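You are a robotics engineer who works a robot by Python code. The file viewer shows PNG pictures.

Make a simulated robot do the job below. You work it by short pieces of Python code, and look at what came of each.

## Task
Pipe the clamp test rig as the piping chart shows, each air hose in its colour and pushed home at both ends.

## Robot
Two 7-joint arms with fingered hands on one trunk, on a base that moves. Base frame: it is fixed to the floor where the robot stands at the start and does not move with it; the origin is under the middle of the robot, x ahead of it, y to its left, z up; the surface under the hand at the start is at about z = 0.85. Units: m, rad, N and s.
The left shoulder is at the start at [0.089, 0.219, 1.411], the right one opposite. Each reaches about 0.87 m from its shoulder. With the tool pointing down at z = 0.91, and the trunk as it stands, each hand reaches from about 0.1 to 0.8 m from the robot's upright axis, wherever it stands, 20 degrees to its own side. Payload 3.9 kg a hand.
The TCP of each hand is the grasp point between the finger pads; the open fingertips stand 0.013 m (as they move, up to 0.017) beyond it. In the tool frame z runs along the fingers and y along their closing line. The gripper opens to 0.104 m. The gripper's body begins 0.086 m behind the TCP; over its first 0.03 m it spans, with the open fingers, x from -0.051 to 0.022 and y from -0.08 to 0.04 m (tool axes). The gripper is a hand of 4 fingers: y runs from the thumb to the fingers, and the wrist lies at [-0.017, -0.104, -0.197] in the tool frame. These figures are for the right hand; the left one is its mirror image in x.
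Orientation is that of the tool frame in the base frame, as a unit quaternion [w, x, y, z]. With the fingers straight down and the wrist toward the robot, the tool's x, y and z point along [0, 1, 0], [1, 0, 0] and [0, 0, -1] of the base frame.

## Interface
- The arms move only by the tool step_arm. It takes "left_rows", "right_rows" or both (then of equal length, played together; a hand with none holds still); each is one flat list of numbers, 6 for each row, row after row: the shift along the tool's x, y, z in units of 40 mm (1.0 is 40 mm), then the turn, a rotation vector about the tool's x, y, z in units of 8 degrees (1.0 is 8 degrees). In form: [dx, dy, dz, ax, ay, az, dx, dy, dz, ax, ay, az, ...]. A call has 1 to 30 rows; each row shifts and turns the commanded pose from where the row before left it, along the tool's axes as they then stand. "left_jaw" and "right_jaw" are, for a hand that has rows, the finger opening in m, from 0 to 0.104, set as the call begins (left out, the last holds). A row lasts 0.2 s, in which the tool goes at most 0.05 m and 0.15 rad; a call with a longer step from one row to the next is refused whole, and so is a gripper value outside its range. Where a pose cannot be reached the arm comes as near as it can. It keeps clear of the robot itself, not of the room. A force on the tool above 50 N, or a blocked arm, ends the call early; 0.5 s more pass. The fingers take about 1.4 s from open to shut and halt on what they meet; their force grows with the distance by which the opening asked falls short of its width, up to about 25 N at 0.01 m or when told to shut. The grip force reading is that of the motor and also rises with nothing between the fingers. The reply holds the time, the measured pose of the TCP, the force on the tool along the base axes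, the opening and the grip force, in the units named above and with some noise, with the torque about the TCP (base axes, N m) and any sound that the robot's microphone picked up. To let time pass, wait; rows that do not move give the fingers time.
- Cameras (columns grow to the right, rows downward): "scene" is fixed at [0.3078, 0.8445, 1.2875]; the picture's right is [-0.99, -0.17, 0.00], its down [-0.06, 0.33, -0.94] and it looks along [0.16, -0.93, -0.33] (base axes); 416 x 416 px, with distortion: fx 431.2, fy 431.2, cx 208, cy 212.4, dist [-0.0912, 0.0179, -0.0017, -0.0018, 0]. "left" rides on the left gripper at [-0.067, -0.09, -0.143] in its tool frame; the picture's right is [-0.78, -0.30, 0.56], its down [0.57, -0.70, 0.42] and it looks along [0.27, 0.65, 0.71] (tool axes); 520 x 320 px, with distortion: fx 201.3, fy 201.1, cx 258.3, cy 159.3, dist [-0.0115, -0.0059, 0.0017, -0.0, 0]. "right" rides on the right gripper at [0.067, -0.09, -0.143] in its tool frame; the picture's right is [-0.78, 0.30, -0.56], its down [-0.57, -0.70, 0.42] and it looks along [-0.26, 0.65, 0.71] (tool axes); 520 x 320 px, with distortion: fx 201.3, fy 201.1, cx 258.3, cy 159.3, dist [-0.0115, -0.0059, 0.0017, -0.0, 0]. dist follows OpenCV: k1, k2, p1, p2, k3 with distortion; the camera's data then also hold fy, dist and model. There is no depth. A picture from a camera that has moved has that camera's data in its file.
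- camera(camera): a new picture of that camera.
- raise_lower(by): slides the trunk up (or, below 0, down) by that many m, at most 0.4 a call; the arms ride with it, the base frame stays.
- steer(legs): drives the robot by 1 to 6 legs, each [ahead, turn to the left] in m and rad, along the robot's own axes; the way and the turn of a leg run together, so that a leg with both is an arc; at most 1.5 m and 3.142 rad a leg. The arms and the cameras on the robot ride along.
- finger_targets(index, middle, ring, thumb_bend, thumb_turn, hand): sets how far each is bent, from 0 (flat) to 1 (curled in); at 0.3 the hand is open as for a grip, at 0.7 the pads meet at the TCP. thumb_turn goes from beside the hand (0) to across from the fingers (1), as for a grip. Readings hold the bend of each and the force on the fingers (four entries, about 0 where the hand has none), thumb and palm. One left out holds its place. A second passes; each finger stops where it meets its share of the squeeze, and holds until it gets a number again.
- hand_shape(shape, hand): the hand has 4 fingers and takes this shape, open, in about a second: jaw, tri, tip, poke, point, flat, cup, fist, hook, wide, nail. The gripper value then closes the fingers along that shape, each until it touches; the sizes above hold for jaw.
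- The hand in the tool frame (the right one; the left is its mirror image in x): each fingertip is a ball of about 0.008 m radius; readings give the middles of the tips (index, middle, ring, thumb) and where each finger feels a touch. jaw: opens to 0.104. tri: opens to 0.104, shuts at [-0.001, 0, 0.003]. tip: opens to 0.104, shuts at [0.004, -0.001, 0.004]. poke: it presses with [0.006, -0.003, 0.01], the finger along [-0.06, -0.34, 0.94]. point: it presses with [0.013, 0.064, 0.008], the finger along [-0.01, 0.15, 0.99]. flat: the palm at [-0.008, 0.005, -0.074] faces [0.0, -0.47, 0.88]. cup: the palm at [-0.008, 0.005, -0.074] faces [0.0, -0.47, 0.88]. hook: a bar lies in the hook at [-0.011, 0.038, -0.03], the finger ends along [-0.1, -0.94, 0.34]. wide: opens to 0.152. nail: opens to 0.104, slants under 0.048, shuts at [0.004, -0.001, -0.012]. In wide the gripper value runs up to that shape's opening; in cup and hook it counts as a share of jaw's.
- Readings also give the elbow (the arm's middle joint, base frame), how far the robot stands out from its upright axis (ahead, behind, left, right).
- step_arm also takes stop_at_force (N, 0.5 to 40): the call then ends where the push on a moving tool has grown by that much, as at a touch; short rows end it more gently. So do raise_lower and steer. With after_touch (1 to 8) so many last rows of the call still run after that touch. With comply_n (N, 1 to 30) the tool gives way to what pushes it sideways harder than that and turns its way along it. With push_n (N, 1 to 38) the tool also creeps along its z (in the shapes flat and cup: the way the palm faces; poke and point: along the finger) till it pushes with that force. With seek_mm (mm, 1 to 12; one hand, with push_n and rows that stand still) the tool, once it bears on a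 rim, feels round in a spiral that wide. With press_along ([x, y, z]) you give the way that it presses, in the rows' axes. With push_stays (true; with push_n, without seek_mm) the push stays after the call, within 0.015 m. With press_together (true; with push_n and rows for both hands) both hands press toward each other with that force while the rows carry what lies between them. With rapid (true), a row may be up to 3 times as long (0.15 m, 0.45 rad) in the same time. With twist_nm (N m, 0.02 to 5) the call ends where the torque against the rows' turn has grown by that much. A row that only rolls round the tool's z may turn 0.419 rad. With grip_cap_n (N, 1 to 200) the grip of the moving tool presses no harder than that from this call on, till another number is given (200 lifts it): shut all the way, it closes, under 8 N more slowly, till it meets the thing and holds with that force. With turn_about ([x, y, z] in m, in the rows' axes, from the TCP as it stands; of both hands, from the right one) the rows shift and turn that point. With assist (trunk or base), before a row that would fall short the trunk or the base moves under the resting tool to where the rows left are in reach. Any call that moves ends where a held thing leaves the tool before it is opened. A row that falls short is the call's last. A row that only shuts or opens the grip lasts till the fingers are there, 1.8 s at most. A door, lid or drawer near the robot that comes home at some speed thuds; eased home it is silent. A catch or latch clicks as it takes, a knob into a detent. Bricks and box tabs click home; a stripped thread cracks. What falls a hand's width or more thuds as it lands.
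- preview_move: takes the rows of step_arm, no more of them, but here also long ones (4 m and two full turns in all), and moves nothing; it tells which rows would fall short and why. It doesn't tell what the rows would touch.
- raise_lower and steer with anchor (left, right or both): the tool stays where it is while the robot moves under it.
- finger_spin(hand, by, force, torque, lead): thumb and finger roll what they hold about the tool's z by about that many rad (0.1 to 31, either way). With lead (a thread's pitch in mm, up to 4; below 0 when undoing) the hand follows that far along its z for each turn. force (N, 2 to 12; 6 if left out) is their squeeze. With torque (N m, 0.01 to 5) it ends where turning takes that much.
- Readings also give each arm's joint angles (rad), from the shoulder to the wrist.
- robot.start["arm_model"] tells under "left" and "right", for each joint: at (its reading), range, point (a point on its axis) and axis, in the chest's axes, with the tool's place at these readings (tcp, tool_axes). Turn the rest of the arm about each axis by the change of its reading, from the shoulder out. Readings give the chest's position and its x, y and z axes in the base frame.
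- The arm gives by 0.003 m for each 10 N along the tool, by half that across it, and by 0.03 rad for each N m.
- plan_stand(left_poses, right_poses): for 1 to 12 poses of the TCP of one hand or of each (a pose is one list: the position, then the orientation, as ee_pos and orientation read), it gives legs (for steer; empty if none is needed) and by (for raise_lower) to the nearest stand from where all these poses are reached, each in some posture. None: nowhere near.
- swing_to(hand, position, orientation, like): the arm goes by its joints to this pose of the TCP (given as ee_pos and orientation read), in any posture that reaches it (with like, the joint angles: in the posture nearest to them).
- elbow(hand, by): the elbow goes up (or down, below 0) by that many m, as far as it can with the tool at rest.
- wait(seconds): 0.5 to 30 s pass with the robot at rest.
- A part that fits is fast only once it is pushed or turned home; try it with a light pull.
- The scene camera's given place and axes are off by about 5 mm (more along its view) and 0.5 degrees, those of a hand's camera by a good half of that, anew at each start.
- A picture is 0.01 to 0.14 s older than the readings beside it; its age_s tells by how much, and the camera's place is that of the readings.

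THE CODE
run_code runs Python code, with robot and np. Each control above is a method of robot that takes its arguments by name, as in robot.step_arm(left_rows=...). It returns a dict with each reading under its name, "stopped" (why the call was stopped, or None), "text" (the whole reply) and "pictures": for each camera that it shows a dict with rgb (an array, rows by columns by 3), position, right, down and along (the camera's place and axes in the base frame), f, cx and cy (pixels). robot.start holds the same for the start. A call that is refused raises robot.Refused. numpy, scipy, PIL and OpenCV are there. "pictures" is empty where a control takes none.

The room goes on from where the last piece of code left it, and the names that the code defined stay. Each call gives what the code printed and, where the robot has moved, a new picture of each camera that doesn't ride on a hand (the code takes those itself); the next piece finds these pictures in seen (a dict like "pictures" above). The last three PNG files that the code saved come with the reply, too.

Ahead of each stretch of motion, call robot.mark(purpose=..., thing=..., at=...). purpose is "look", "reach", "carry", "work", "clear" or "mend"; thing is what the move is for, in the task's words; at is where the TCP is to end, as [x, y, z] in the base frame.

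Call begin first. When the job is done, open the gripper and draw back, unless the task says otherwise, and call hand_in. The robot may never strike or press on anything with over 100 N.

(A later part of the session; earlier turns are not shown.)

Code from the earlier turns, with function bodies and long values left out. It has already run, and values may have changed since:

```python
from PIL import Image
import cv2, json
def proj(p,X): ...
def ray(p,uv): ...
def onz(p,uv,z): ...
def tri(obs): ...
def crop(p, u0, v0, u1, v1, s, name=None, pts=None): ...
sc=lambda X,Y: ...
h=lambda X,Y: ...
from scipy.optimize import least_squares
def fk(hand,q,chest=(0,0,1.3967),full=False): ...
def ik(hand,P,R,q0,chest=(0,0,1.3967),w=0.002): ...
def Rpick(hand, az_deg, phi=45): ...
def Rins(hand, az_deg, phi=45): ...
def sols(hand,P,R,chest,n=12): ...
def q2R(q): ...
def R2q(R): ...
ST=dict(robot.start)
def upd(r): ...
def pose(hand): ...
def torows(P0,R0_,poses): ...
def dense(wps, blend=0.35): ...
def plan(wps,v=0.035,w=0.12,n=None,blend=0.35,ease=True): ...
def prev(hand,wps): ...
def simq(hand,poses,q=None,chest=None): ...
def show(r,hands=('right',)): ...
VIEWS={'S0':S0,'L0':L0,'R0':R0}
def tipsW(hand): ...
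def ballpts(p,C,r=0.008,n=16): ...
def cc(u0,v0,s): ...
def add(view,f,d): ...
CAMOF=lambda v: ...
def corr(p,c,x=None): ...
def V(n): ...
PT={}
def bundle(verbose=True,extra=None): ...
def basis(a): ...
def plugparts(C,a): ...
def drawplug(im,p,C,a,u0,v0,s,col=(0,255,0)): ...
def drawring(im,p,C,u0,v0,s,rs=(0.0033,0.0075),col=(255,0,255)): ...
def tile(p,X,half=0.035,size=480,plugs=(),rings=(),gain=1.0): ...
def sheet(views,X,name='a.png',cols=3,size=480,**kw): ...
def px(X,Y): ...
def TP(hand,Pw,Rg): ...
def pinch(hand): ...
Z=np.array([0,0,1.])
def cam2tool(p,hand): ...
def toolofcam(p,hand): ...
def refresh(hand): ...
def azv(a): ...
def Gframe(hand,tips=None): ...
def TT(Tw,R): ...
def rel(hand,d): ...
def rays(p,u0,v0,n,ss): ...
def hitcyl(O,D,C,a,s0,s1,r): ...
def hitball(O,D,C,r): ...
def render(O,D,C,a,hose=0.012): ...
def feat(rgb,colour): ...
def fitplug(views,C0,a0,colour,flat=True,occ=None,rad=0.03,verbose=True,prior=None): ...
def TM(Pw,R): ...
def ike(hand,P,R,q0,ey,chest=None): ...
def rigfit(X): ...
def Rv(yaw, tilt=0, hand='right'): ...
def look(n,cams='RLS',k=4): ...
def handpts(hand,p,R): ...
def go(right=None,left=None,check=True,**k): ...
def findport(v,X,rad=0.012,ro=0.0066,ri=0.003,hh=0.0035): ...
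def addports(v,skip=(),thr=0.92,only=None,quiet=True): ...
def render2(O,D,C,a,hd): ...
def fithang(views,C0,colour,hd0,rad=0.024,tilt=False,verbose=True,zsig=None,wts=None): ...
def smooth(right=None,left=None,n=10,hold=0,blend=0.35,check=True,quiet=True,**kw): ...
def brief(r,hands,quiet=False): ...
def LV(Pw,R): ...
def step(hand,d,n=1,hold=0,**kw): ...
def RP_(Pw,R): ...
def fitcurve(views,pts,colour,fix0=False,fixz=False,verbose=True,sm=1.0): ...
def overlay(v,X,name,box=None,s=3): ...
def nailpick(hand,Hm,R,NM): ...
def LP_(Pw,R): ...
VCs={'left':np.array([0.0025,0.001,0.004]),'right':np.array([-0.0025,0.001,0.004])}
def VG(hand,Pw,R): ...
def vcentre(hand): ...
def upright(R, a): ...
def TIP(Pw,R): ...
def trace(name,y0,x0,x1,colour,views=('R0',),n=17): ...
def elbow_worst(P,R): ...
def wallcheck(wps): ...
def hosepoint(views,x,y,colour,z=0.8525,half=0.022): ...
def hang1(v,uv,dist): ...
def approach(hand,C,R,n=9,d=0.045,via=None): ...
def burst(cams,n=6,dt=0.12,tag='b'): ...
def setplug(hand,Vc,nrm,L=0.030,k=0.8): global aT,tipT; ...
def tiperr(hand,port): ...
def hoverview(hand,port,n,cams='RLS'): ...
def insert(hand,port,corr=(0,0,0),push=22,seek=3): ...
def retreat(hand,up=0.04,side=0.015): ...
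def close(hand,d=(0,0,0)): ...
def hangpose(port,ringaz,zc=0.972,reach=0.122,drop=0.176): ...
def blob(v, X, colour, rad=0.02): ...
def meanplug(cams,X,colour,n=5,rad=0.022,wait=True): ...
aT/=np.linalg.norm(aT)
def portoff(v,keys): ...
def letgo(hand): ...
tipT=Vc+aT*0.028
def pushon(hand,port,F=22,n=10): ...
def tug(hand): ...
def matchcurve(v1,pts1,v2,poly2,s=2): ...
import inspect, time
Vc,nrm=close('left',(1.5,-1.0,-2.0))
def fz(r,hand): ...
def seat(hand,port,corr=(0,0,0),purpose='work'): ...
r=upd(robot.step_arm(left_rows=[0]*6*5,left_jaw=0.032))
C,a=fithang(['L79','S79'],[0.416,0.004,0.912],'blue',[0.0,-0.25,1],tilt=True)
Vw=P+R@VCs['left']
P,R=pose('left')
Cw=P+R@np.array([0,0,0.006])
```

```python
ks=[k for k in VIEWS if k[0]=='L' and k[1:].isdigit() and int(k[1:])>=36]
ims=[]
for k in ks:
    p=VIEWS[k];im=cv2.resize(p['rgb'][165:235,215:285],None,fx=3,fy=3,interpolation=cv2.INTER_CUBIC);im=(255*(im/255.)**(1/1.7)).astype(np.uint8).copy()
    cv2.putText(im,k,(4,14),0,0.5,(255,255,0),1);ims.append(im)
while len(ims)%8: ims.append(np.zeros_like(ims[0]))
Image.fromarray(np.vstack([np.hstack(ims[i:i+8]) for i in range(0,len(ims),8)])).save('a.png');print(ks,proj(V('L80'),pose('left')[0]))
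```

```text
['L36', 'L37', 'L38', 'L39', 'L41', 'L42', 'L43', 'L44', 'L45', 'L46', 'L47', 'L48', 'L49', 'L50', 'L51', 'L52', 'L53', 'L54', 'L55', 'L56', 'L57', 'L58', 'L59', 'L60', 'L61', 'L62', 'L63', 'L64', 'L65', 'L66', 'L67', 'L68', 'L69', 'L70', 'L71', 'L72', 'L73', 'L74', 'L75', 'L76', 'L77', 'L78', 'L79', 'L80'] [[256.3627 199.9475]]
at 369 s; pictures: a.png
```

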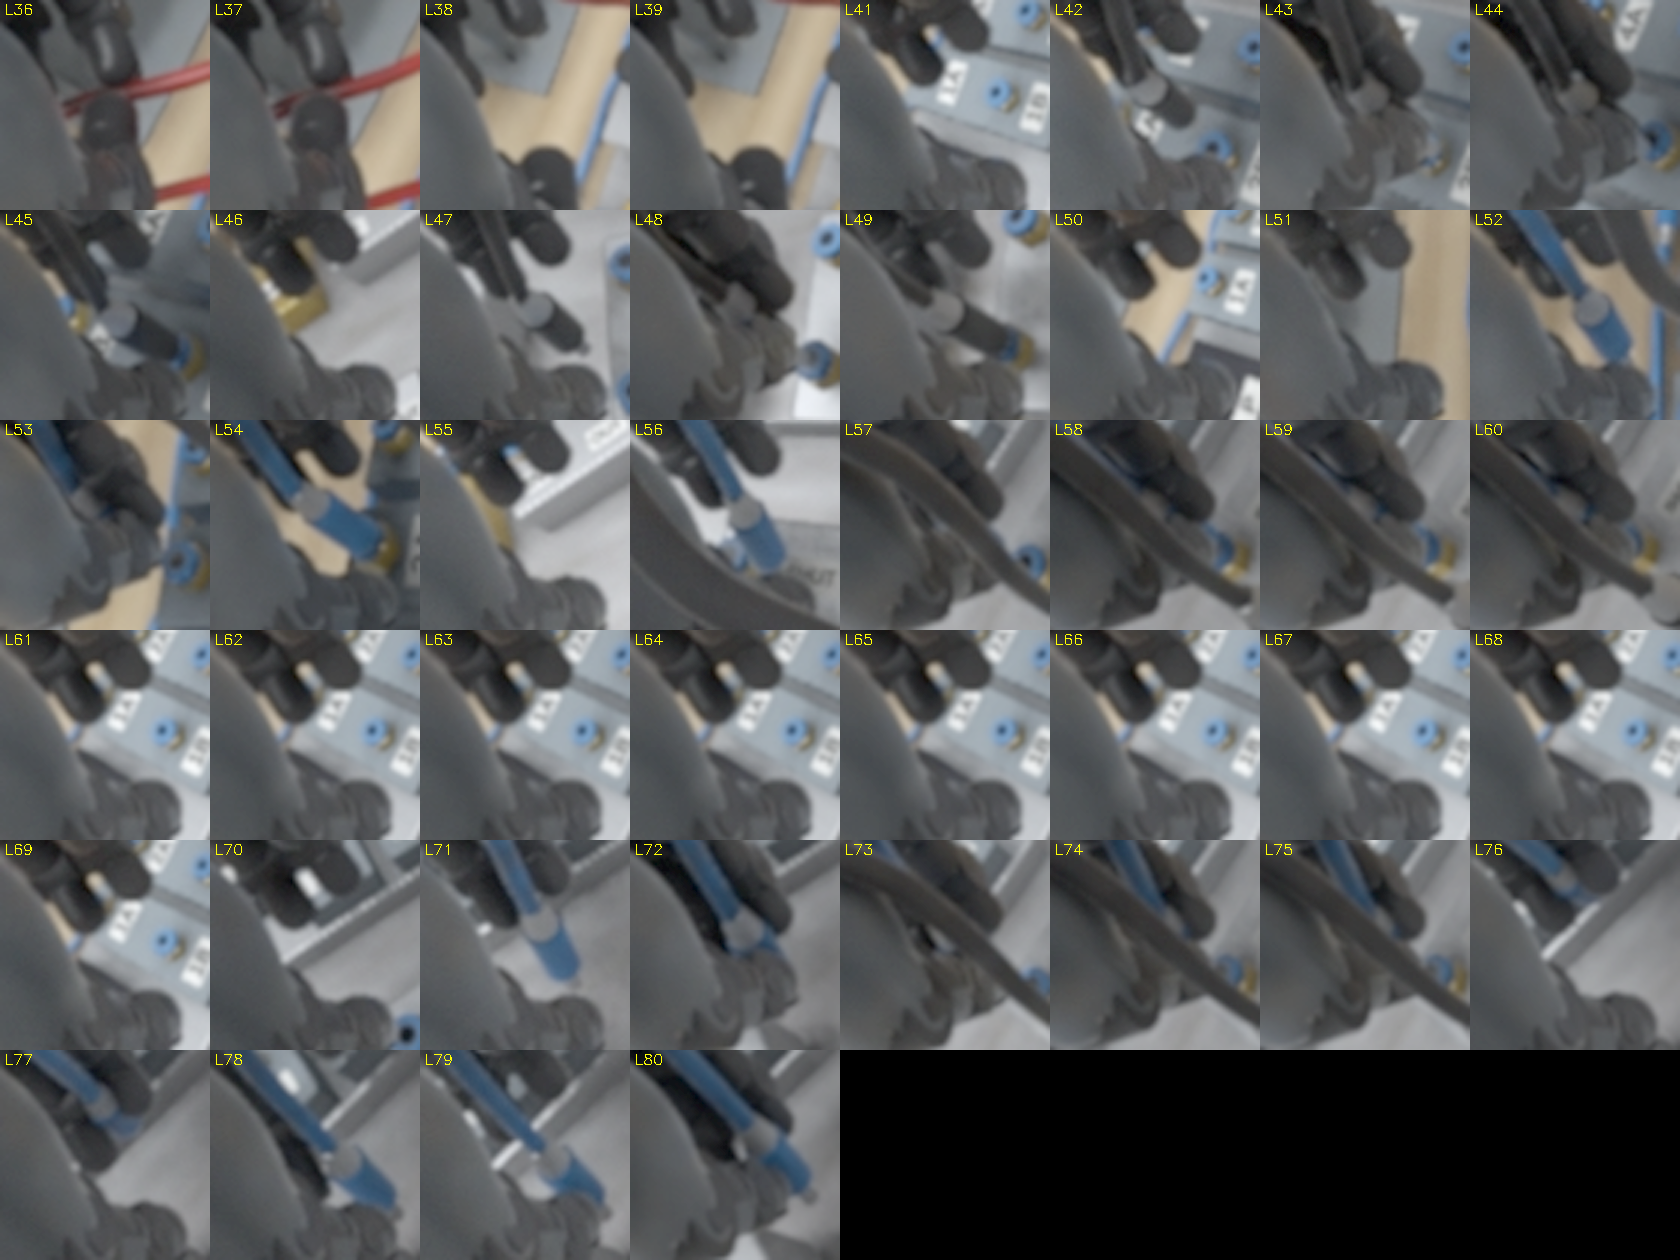

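```python
RL=Rv(-12,-7,'left')
robot.mark(purpose='mend',thing='blue plug gripped anew',at=[float(x) for x in VG('left',[0.415,0.003,0.9125],RL)[0]])
r=upd(robot.step_arm(left_rows=[0]*6,left_jaw=0.03))
smooth(left=[VG('left',[0.415,0.003,0.9125],RL)],n=4,hold=4)
look(81,'LS',1)
C,a=fithang(['L81','S81'],[0.415,0.003,0.911],'blue',[0.0,-0.25,1],tilt=True)
P,R=refresh('left');Vw=P+R@VCs['left'];print((C-Vw)*1000,R.T@(C-P)*1000,R.T@a)
sheet(['L81','S81'],Vw,plugs=[(C,a)],rings=[Vw],size=600,half=0.04,gain=1.6)
```

```text
hang [0.4151 0.0043 0.9092] [-0.0687  0.1532 -0.9858] [ 0.37 -0.28  0.89] cost 44.2
[-0.0613  1.8007 -3.037 ] [4.6056 0.5645 6.8011] [ 0.2546 -0.1005  0.9618]
at 373 s; pictures: scene, a.png
```

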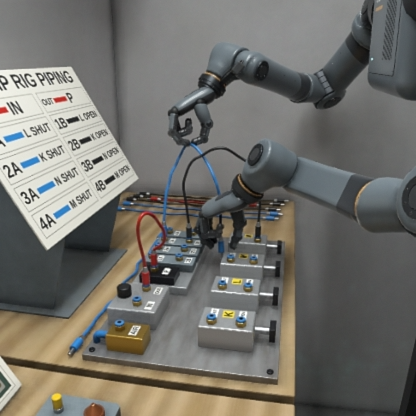

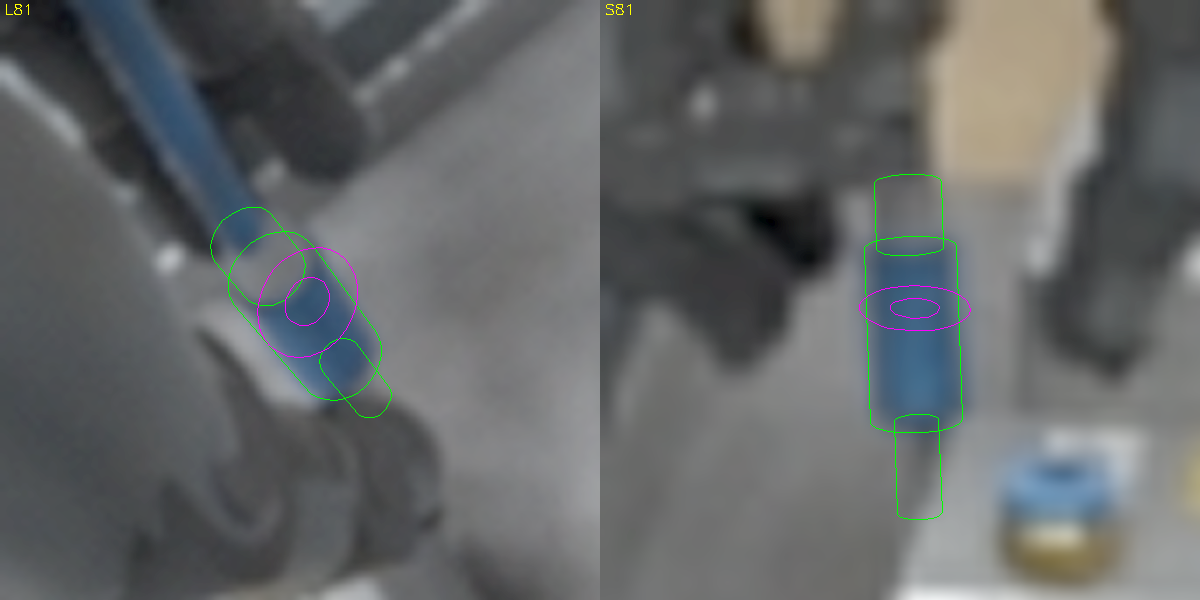

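```python
Vc,nrm=close('left',(0,0.5,-1.5));setplug('left',Vc,nrm,L=0.0265,k=0.9);print(ST['left_fingertips'],ST['left_touch'])
r=upd(robot.wait(seconds=0.5));brief(r,('left',));print(ST['left_fingertips'],ST['left_touch'])
look(82,'RLS',4);P,R=pose('left');Cw=P+R@(tipT-aT*0.025);print(Cw,R@aT)
sheet(['L82','S82'],Cw,plugs=[(Cw,R@aT)],size=700,half=0.03,gain=2.0,name='a.png');sheet(['L82','S82'],Cw,size=700,half=0.03,gain=2.0,name='b.png')
```

```text
375.2 left [0.4156, 0.0024, 0.9155] F [2.3, -0.7, 0.4] open 0.0018 grip 19.9 ff [0.0, 9.0, 0.0, 0.1, 10.1, 0.0]
  V [0.0036 0.0018 0.0029] normal [ 0.0425 -0.1499  0.9878]
Traceback (most recent call last):
  File "code123", line 1, in <module>
    Vc,nrm=close('left',(0,0.5,-1.5));setplug('left',Vc,nrm,L=0.0265,k=0.9);print(ST['left_fingertips'],ST['left_touch'])
           ~~~~~^^^^^^^^^^^^^^^^^^^^^
  File "code69", line 8, in close
    assert min(ff[0],ff[1])>2 and ff[4]>5,'poor grip'
           ^^^^^^^^^^^^^^^^^^^^^^^^^^^^^^
AssertionError: poor grip
at 375 s; pictures: scene
```

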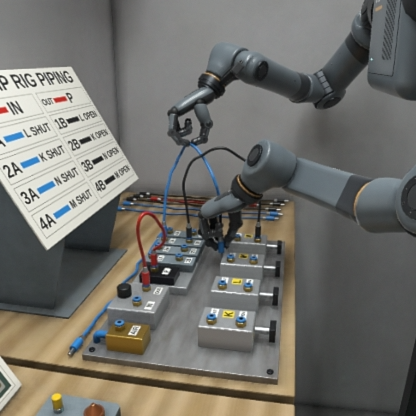

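```python
print(ST['left_fingertips'],ST['left_touch'],ST['left_bend'])
r=upd(robot.wait(seconds=0.6));brief(r,('left',));print(ST['left_fingertips'],ST['left_touch'],ST['left_bend'])
look(82,'RLS',4);P,R=refresh('left');Cw=P+R@np.array([0.002,0,0.006])
sheet(['L82','S82'],Cw,size=700,half=0.03,gain=2.0,name='b.png')
```

```text
[[-0.0074, 0.0006, 0.0036], [0.0113, 0.0092, 0.0041], [0.0302, -0.0069, -0.0598], [-0.0007, -0.0087, 0.0019]] [None, [0.0103, 0.0038, 0.0047], None, [0.0015, -0.005, 0.0026]] [0.72, 0.68, 0.98, 0.68, 1.0]
  375.8 left [0.4157, 0.0023, 0.9155] F [4.2, 0.1, -0.4] open 0.0005 grip 24.8 ff [0.0, 14.5, 0.0, 0.0, 20.3, 0.0]
[[-0.0065, 0.0001, 0.0034], [0.0104, 0.0094, 0.0037], [0.0297, -0.0061, -0.063], [-0.0007, -0.0087, 0.0019]] [None, [0.0106, 0.004, 0.004], None, [0.002, -0.0044, 0.0015]] [0.72, 0.69, 1.0, 0.68, 1.0]
at 376 s; pictures: scene, b.png
```

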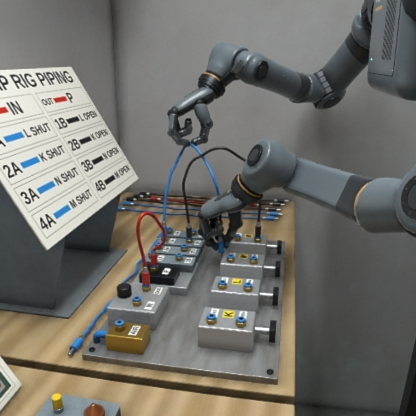

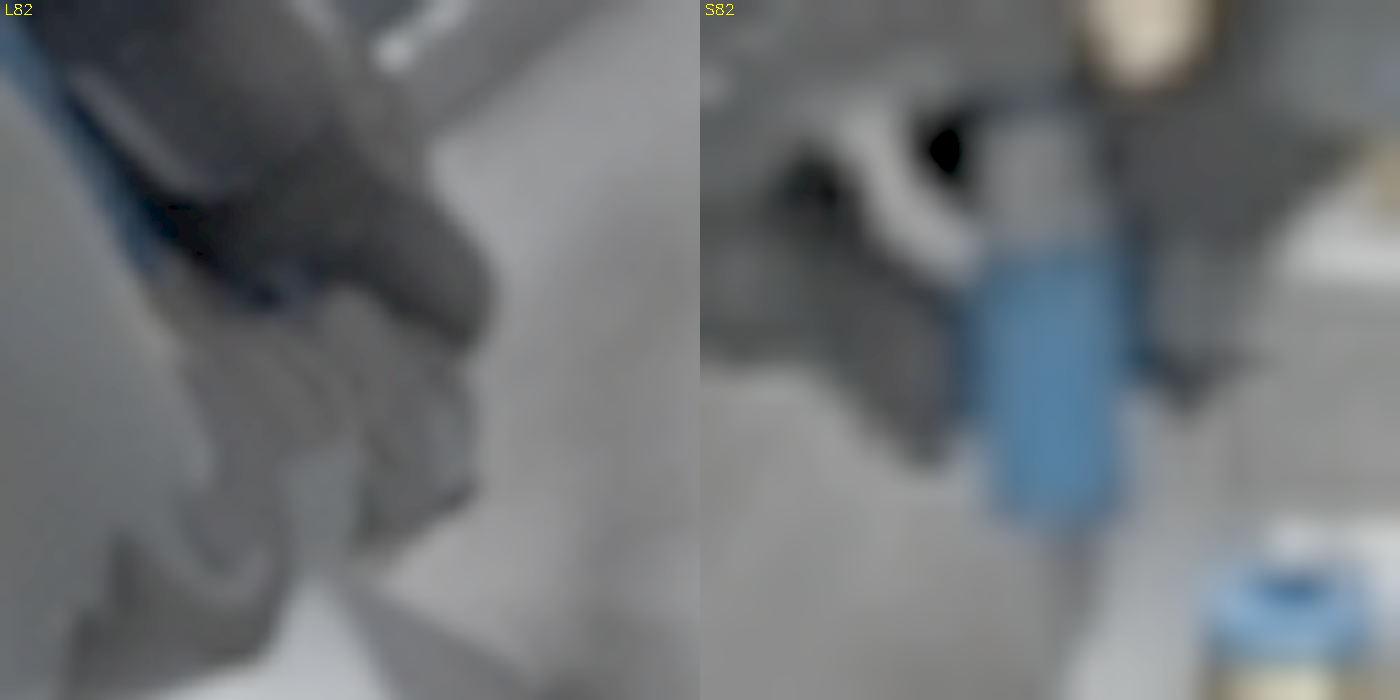

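```python
def aim(hand,views,C0,colour,hd,zc=0.0055,x0=0.0013,**kw):
    C,a=fithang(views,C0,colour,hd,tilt=True,**kw);P,R=refresh(hand);c=R.T@(C-P);u=R.T@a;m=1 if hand=='left' else -1
    at=c+u*(0.0035-zc)/u[2];d=np.array([at[0]-m*x0,at[1]-0.0005,c[2]-zc])
    print('  in hand',(c*1000).round(1),'axis',u.round(2),'shift (tool)',(d*1000).round(1));return C,a,R@d*1000
r=upd(robot.step_arm(left_rows=[0]*6,left_jaw=0.028))
r=step('left',[0.0004,0.0019,0],n=1,hold=5)
look(83,'LS',1)
C,a,dmm=aim('left',['L83','S83'],[0.415,0.003,0.910],'blue',[0.1,-0.25,1])
P,R=pose('left');Vw=P+R@np.array([0.0013,0.0005,0.0035])
sheet(['L83','S83'],Vw,plugs=[(C,a)],rings=[Vw],size=600,half=0.04,gain=1.6)
```

```text
378.6 left [0.4152, 0.0043, 0.9148] F [0.9, -0.1, -0.4] open 0.0288 grip 0.1 ff [0.0, 0.1, 0.0, 0.1, 0.0, 0.0]
hang [0.416  0.0069 0.9117] [-0.1211  0.2156 -0.9689] [-0.04 -0.2   0.98] cost 30.8
  in hand [5.1 0.4 4.9] axis [ 0.3  -0.17  0.94] shift (tool) [ 3.1  0.2 -0.6]
at 379 s; pictures: scene, a.png
```

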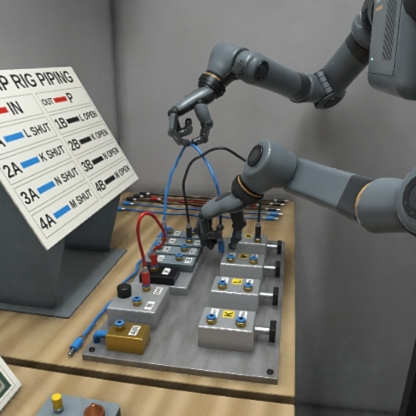

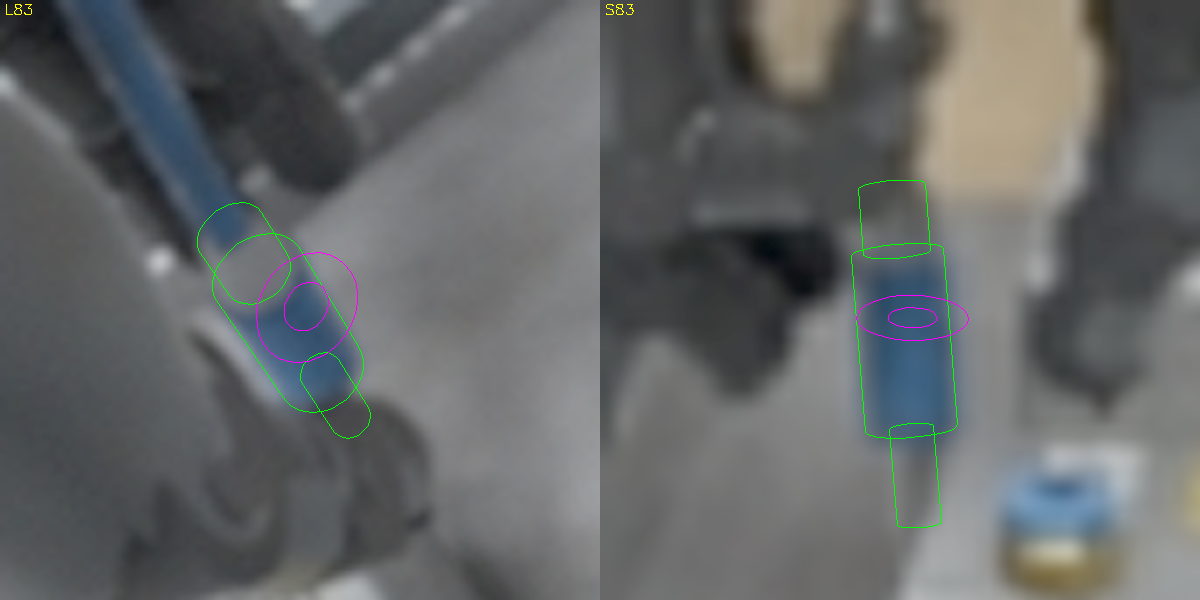

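```python
out=[]
for i in range(10):
    r=robot.camera(camera='left');VIEWS['Lq']=r['pictures']['left'];b=blob('Lq',C,'blue',0.02);out.append((r.get('t'),None if b is None else b.round(1).tolist()));time.sleep(0.08)
print(out, proj(V('Lq'),C))
```

```text
[(None, [256.8, 207.5]), (None, [256.8, 207.5]), (None, [256.8, 207.5]), (None, [256.8, 207.5]), (None, [256.8, 207.5]), (None, [256.7, 207.5]), (None, [256.8, 207.5]), (None, [256.8, 207.5]), (None, [256.8, 207.5]), (None, [256.8, 207.4])] [[255.0113 203.916 ]]
at 379 s; pictures: none, as the robot has not moved
```

```python
r=step('left',dmm*0.001,n=1,hold=2)
look(84,'LS',1)
C,a,dmm=aim('left',['L84','S84'],C,'blue',[0.0,-0.22,1])
P,R=pose('left');Vw=P+R@np.array([0.0013,0.0005,0.0035])
sheet(['L84','S84'],Vw,plugs=[(C,a)],rings=[Vw],size=600,half=0.04,gain=1.6)
if abs((R.T@dmm)[0])<0.9:
    Vc,nrm=close('left');print(ST['left_fingertips'],ST['left_touch'])
```

```text
379.4 left [0.4152, 0.0073, 0.9161] F [1.6, -0.6, 1.1] open 0.0288 grip 0.1 ff [0.0, 0.1, 0.0, 0.1, 0.0, 0.0]
hang [0.415  0.0069 0.9125] [-0.034   0.2085 -0.9774] [ 0.33 -0.22  0.92] cost 40.8
  in hand [ 1.3 -0.4  4.7] axis [ 0.31 -0.08  0.95] shift (tool) [-0.7 -0.7 -0.8]
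  381.1 left [0.4151, 0.0074, 0.916] F [0.3, -0.1, 0.8] open 0.0055 grip 22.6 ff [13.4, 7.5, 0.0, 0.0, 14.7, 0.1]
  V [-0.0001  0.0052  0.0014] normal [ 0.1364 -0.1163  0.9838]
[[-0.0084, 0.0141, 0.0043], [0.0105, -0.0001, 0.0], [0.0301, -0.0071, -0.0592], [-0.0006, -0.0072, 0.0007]] [[-0.0061, 0.0108, 0.0035], [0.0065, 0.0042, 0.003], None, [0.0011, -0.0024, 0.0022]]
at 381 s; pictures: scene, a.png
```

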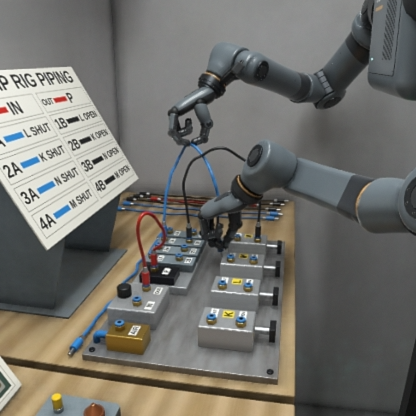

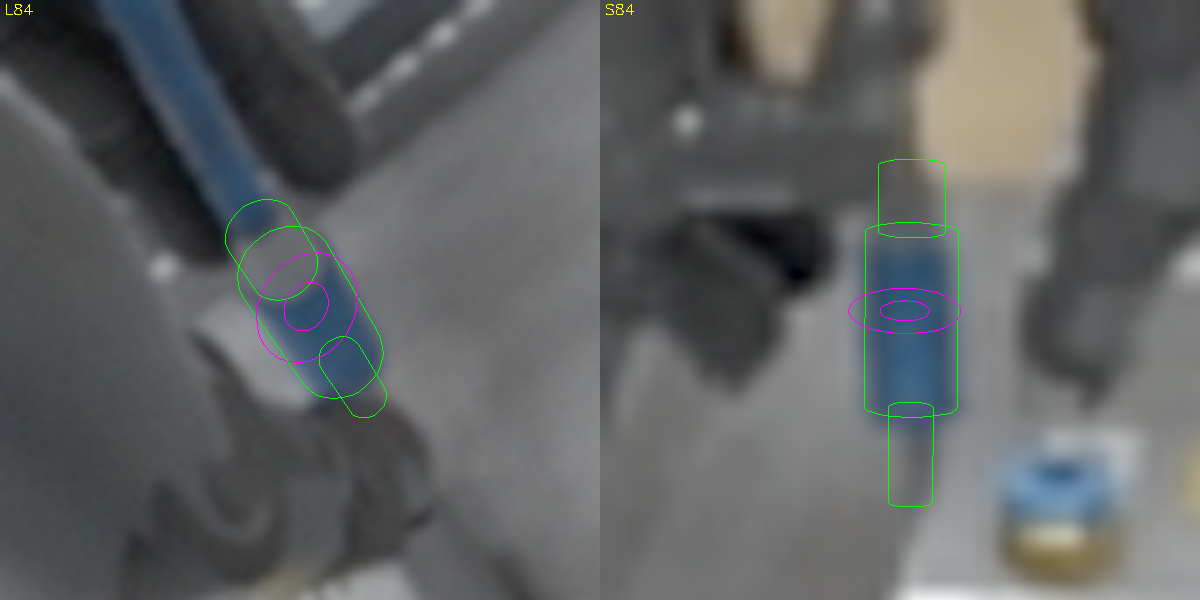

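```python
r=upd(robot.step_arm(left_rows=[0]*6*3,grip_cap_n=18));brief(r,('left',));print(ST['left_fingertips'],ST['left_touch'],ST['left_bend'])
look(85,'RLS',4);P,R=refresh('left');Cw=P+R@np.array([0.0,0.004,0.005])
sheet(['L85','S85'],Cw,size=700,half=0.03,gain=2.0,name='b.png')
```

```text
382.2 left [0.4154, 0.0073, 0.9158] F [-0.4, -0.1, -0.4] open 0.0016 grip 17.8 ff [16.0, 10.6, 0.0, 0.0, 13.2, 0.1]
[[-0.0084, 0.0141, 0.0043], [0.0111, 0.0001, 0.0009], [0.0301, -0.0049, -0.0639], [0.0014, -0.007, 0.0016]] [[-0.0052, 0.0098, 0.0033], [0.0056, 0.0044, 0.004], None, [0.001, -0.0014, 0.0037]] [0.65, 0.73, 1.0, 0.7, 1.0]
at 382 s; pictures: scene, b.png
```

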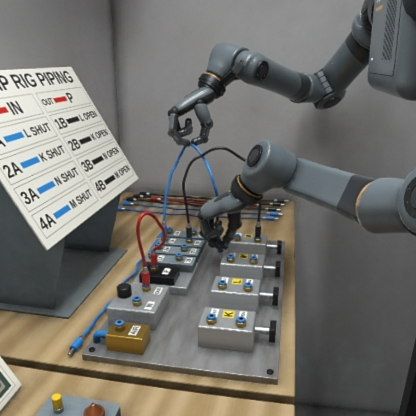

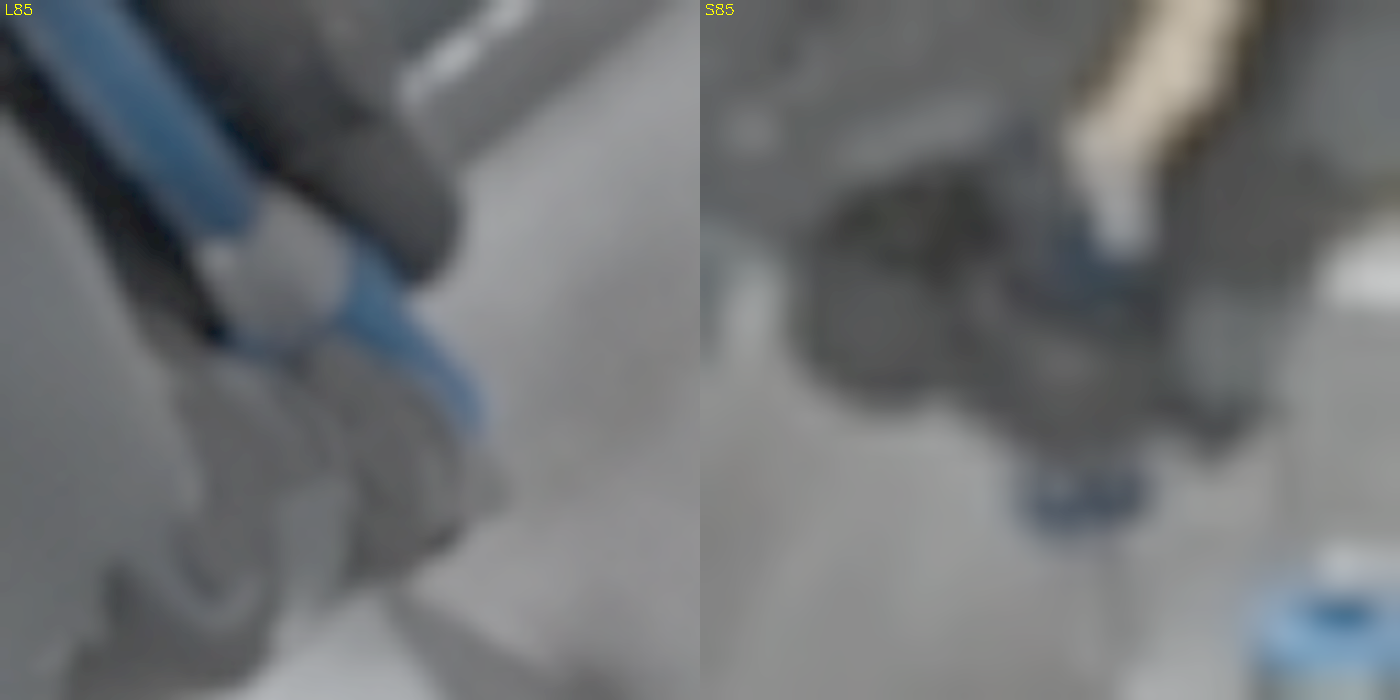

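```python
def touchc(hand):
    T=np.array([t for t in ST[hand+'_touch'] if t is not None]);tp=np.array([f for f,t in zip(ST[hand+'_fingertips'],ST[hand+'_touch']) if t is not None])
    s=least_squares(lambda c:np.r_[np.linalg.norm(T[:,:2]-c,axis=1)-0.0062,0.05*(c-T[:,:2].mean(0))],T[:,:2].mean(0));return np.r_[s.x,T[:,2].mean()]
def fitinhand(hand,obs,c0=None,a0=(0.15,-0.1,1),L0=0.027):
    # obs: (view,uv,s) with s the place along the plug from the tip (0 tip, .013 sleeve end, .037 sleeve top, .046 ferrule top)
    global aT,tipT
    c0=touchc(hand) if c0 is None else c0;P,R=refresh(hand)
    def un(x):
        a=np.array([x[0],x[1],1.]);a/=np.linalg.norm(a);return c0+np.r_[x[3:5],0]*0.001+a*x[2]*0.001,a
    def res(x):
        tip,a=un(x);o=[(proj(V(v),P+R@(tip-a*s))[0]-uv)/0.5 for v,uv,s in obs]
        return np.r_[np.ravel(o),x[3:5]/1.0,(x[2]-L0*1000)/3,(x[:2]-np.array(a0[:2]))/0.3]
    s=least_squares(res,[a0[0],a0[1],L0*1000,0,0]);tipT,aT=un(s.x);print('  c0',(c0*1000).round(1),'x',s.x.round(2),'res',(s.fun[:2*len(obs)]*0.5).round(1),'tip',(tipT*1000).round(1))
fitinhand('left',[(*px(252,243),0.046),(*px(487,490),0.001),(*px(1085,520),0.013)])
P,R=pose('left');Cw=P+R@(tipT-aT*0.025);print(R@aT)
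sheet(['L85','S85'],Cw,plugs=[(Cw,R@aT)],size=700,half=0.03,gain=2.0,name='a.png')
```

```text
c0 [-0.8  4.9  3.7] x [ 0.17 -0.14 28.55  0.45 -0.63] res [ 0.  -0.1  0.  -0.  -0.1  0. ] tip [ 4.5  0.4 31.5]
[-0.119   0.0749 -0.9901]
at 382 s; pictures: a.png
```

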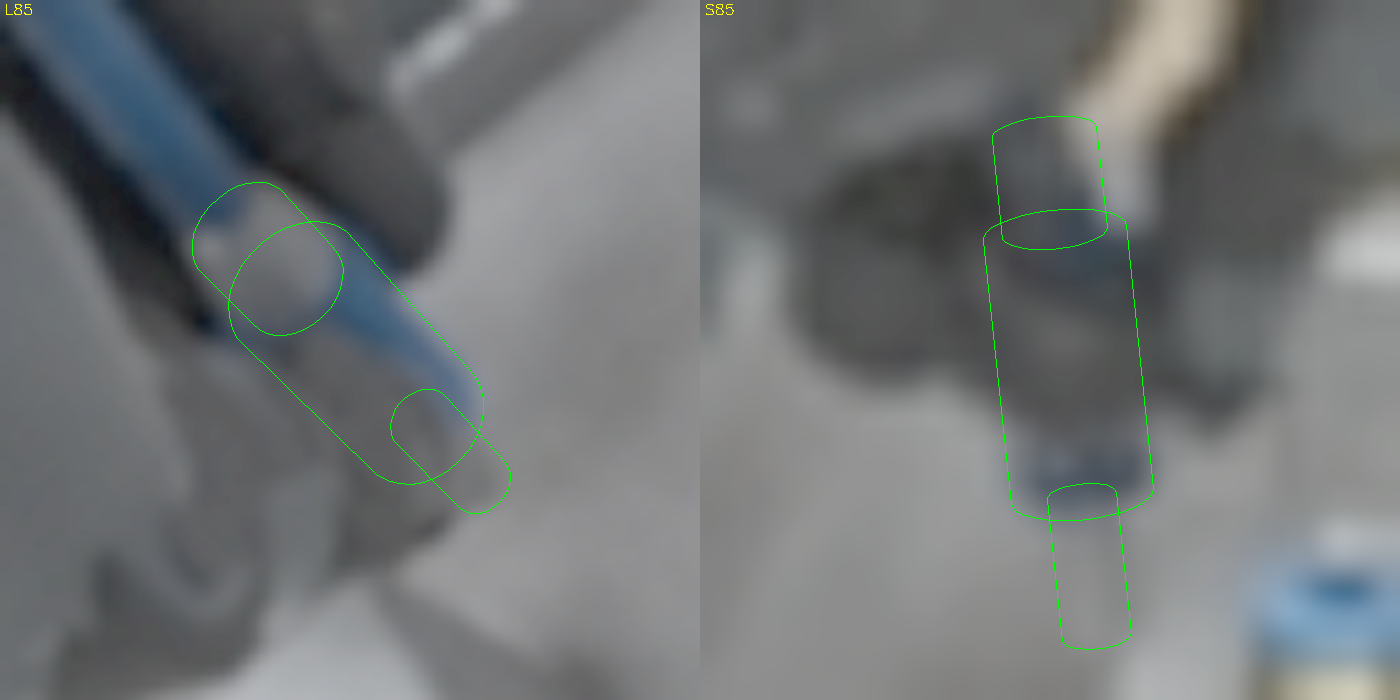

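```python
Ru=upright(Rv(-25,0,'left'),aT);P,R=pose('left');t0=P+R@tipT
Rm=upright(Rv(-16,0,'left'),aT)
wl=[TIP([t0[0]-0.003,t0[1]-0.004,0.930],Rm),TIP(PT['NS']+Z*0.006,Ru)]
wr=[RP_([0.503,-0.080,1.103],Rv(45,-8))];print(wallcheck(wr))
robot.mark(purpose='mend',thing='blue plug carried to N SHUT',at=[float(x) for x in wl[-1][0]])
smooth(left=wl,right=wr,n=11,hold=1,quiet=False);print(ST['left_fingertips'],ST['left_touch'],touchc('left'))
look(86,'LS',4);P,R=pose('left');print('tip-port mm',(tiperr('left','NS')*1000).round(1))
sheet(['L86','S86'],PT['NS']+Z*0.018,plugs=[(P+R@(tipT-aT*0.025),R@aT)],rings=[PT['NS']],size=700,half=0.032,gain=1.8)
sheet(['L86','S86'],PT['NS']+Z*0.018,size=700,half=0.032,gain=1.8,name='b.png')
```

```text
worst elbow y -0.456 wrist y -0.186 reach 0.374 0.409
-0.4561424541580066
  384.7 right [0.5085, -0.0808, 1.0952] F [0.7, 0.2, 0.3] open 0.0 grip 4.7 ff [0.1, 0.0, 0.0, 0.0, 0.1, 0.1]
  384.7 left [0.3834, -0.0476, 0.9519] F [0.4, 0.0, -0.8] open 0.0025 grip 18.4 ff [17.5, 9.8, 0.0, 0.0, 12.3, 0.0]
[[-0.0084, 0.0141, 0.0043], [0.0109, 0.0008, 0.0024], [0.0301, -0.0049, -0.0639], [0.0003, -0.007, 0.0018]] [[-0.0052, 0.0112, 0.0024], [0.0057, 0.0036, 0.004], None, [0.0005, -0.001, 0.0033]] [-0.0007  0.0057  0.0032]
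tip-port mm [ 0.4 -0.6  4.4]
at 385 s; pictures: scene, a.png, b.png
```

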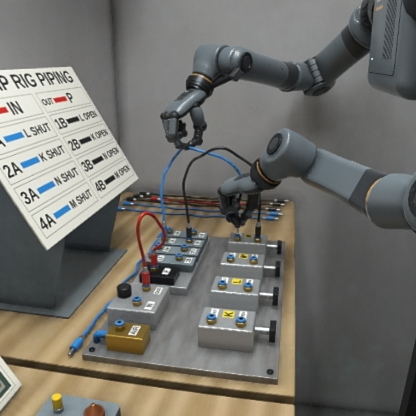

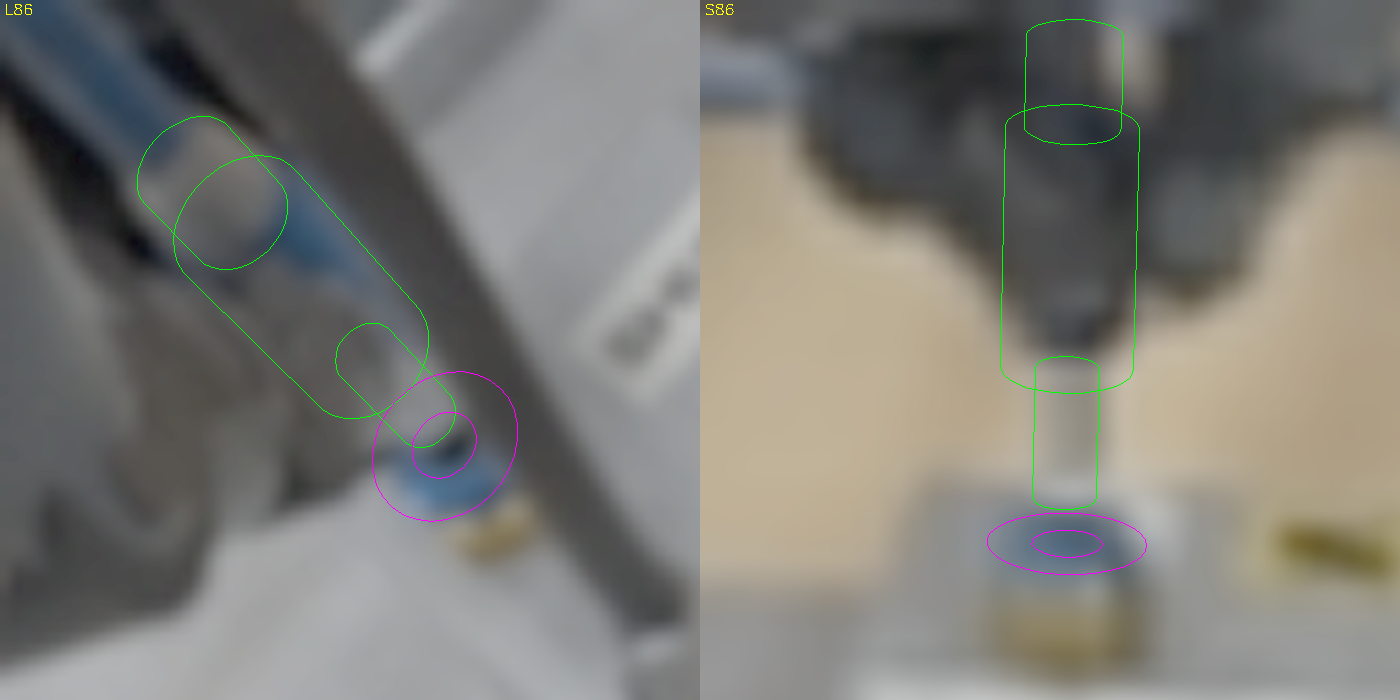

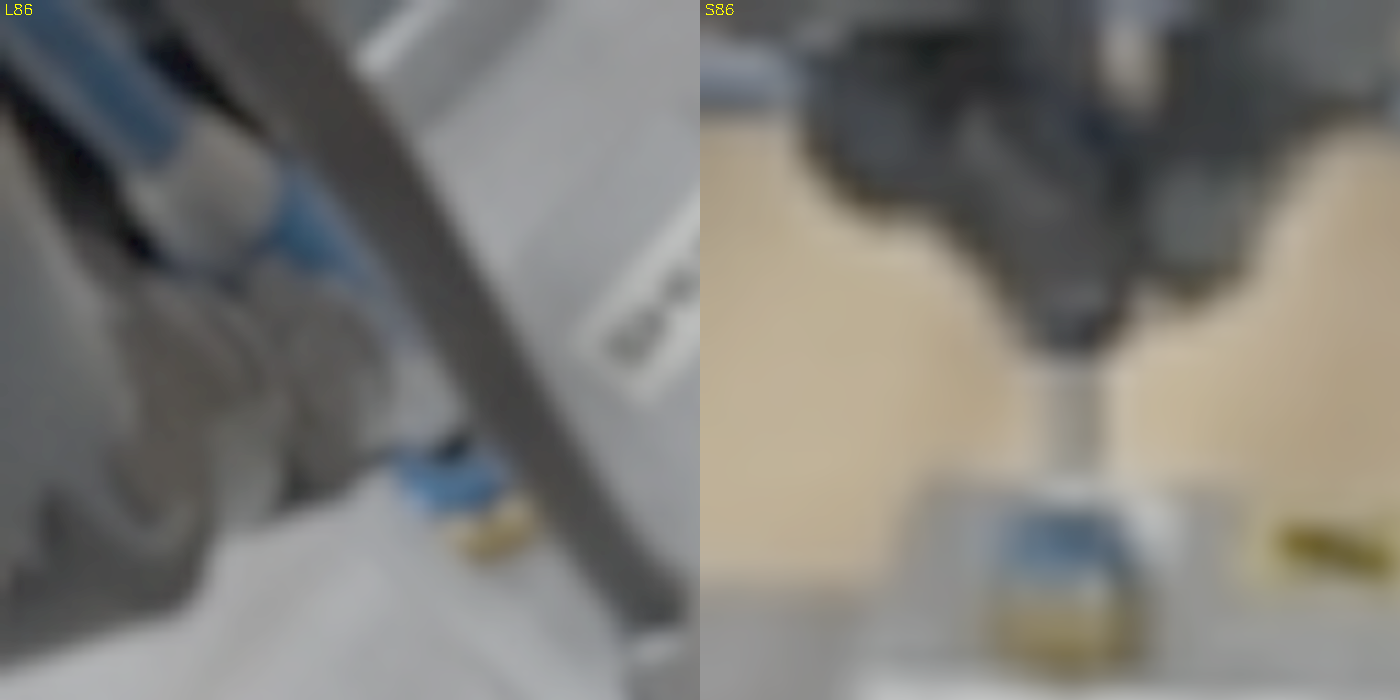

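```python
def seat1(hand,port,corr=(0,0,0),purpose='work',F=5):
    robot.mark(purpose=purpose,thing='plug pushed home in '+port,at=[float(x) for x in pose(hand)[0]-Z*(tiperr(hand,port)[2]+0.013)])
    e=tiperr(hand,port)+np.array(corr)*0.001;d=-e;d[2]=min(0,0.001-e[2])
    if np.linalg.norm(d)>0.0006:
        P,R=pose(hand);v=R.T@d/0.04;upd(robot.step_arm(**{hand+'_rows':[float(v[0]),float(v[1]),float(v[2]),0,0,0]}))
    ok=pushon(hand,port,F=F,n=5);print('  ',ST[hand+'_fingertips'][:2],ST[hand+'_mean force'])
    return tiperr(hand,port)[2]
dz=seat1('left','NS',corr=(-1.1,0,2.0),purpose='mend')
look(87,'LS',2);P,R=pose('left')
sheet(['L87','S87'],PT['NS']+Z*0.015,plugs=[(P+R@(tipT-aT*0.025),R@aT)],rings=[PT['NS']],size=600,half=0.032,gain=1.8)
```

```text
386.4 left [0.3844, -0.046, 0.9423] F [0.5, 0.0, 3.4] open 0.0022 grip 18.2 ff [17.5, 10.1, 0.0, 0.1, 12.5, 0.1]
  dt 1.2 tip-port mm [ 0.9 -0.4 -4. ]
   [[-0.0084, 0.0141, 0.0043], [0.0104, 0.0016, 0.002]] [0.24, 0.07, 2.03]
at 386 s; pictures: scene, a.png
```

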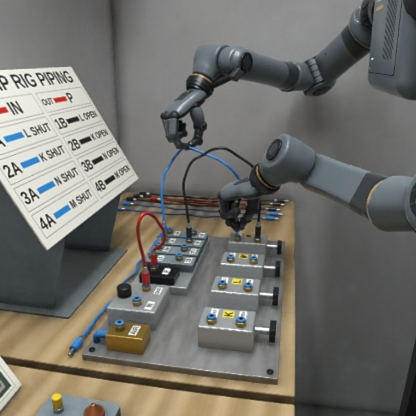

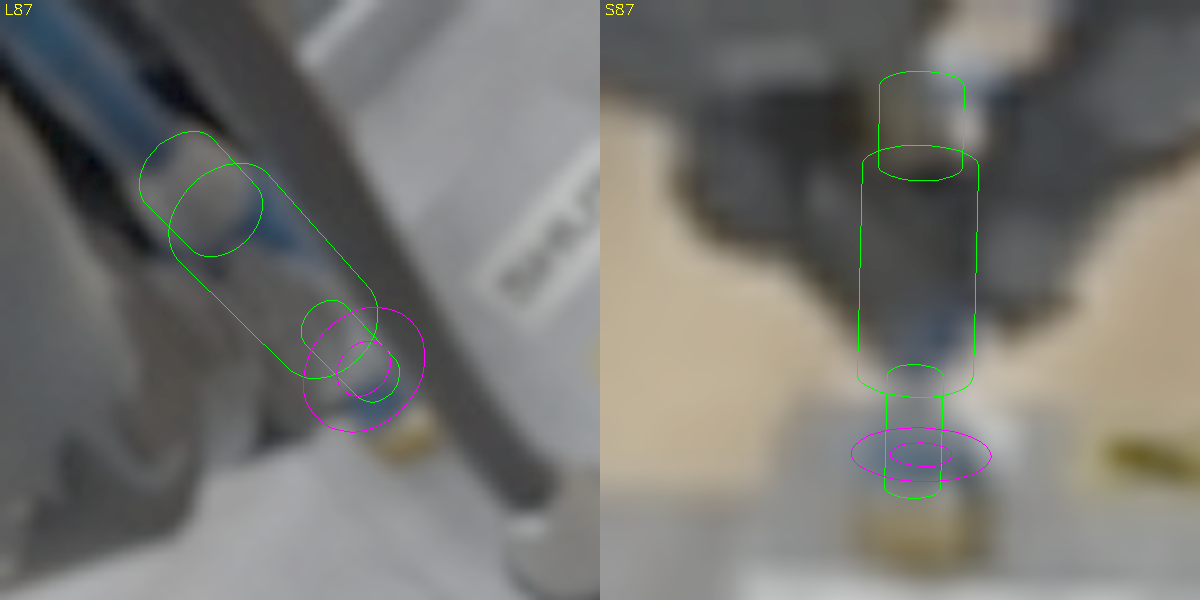

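```python
pushon('left','NS',F=9,n=3);print('  ',ST['left_fingertips'][:2],ST['left_mean force'])
look(88,'LS',2);P,R=refresh('left');print((tiperr('left','NS')*1000).round(1))
sheet(['L88','S88'],PT['NS']+Z*0.015,plugs=[(P+R@(tipT-aT*0.025),R@aT)],rings=[PT['NS']],size=600,half=0.032,gain=1.4)
```

```text
387.3 left [0.3837, -0.0466, 0.9387] F [-0.8, 0.1, 4.8] open 0.0021 grip 17.8 ff [17.0, 9.2, 0.0, 0.0, 12.7, 0.1]
  dt 0.9 tip-port mm [ 0.7  0.4 -5.8]
   [[-0.0084, 0.0141, 0.0043], [0.0104, 0.0016, 0.002]] [0.39, 0.79, 4.72]
[ 0.7  0.4 -5.8]
at 387 s; pictures: scene, a.png
```

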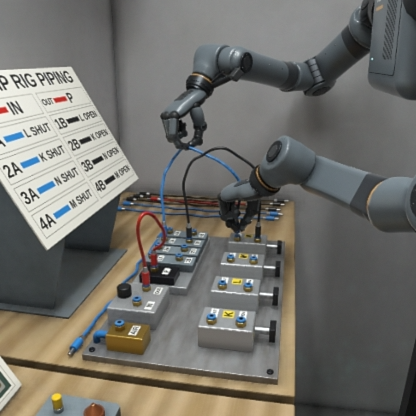

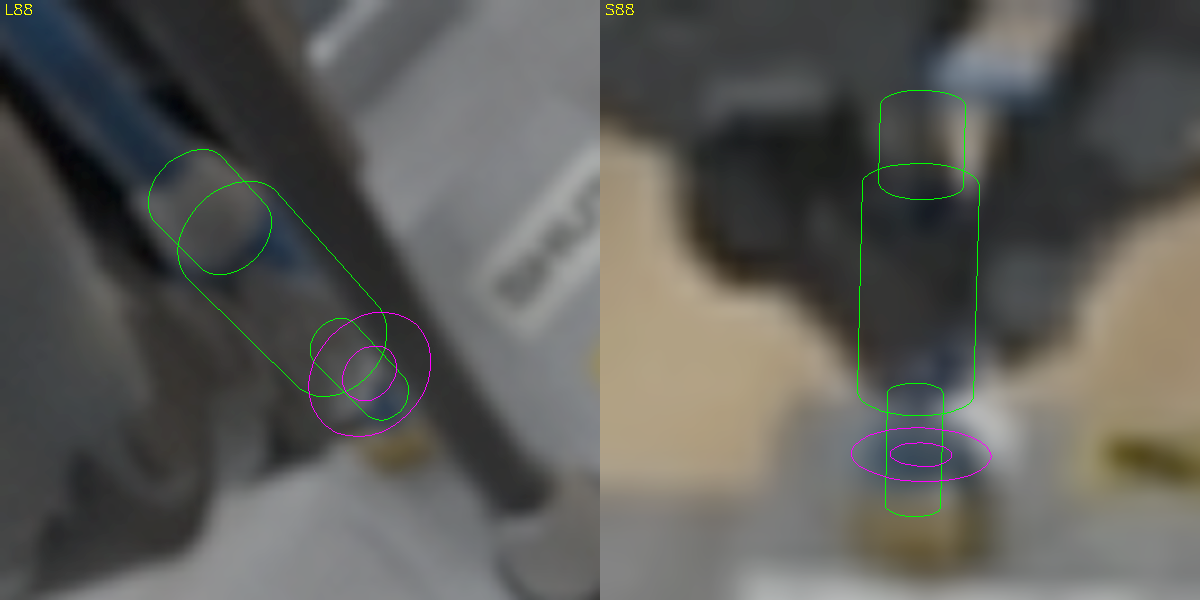

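```python
r=upd(robot.step_arm(left_rows=[0]*6*7,push_n=27,press_along=[float(x) for x in aT],grip_cap_n=20));brief(r,('left',));print((tiperr('left','NS')*1000).round(1),ST['left_fingertips'][:2],ST['left_mean force'])
look(89,'LS',2);P,R=refresh('left')
sheet(['L89','S89'],PT['NS']+Z*0.015,plugs=[(PT['NS']+Z*0.0125,-Z)],rings=[PT['NS']],size=600,half=0.032,gain=1.4)
```

```text
>> ['heard: snap']
  389.0 left [0.3813, -0.048, 0.926] F [-5.0, 2.3, 20.9] open 0.0028 grip 19.9 ff [14.0, 9.4, 0.0, 0.1, 21.3, 0.0]
[ -2.3  -1.  -19.4] [[-0.0085, 0.0136, 0.005], [0.0112, -0.0009, -0.0002]] [-2.83, 2.58, 16.16]
at 389 s; pictures: scene, a.png
```

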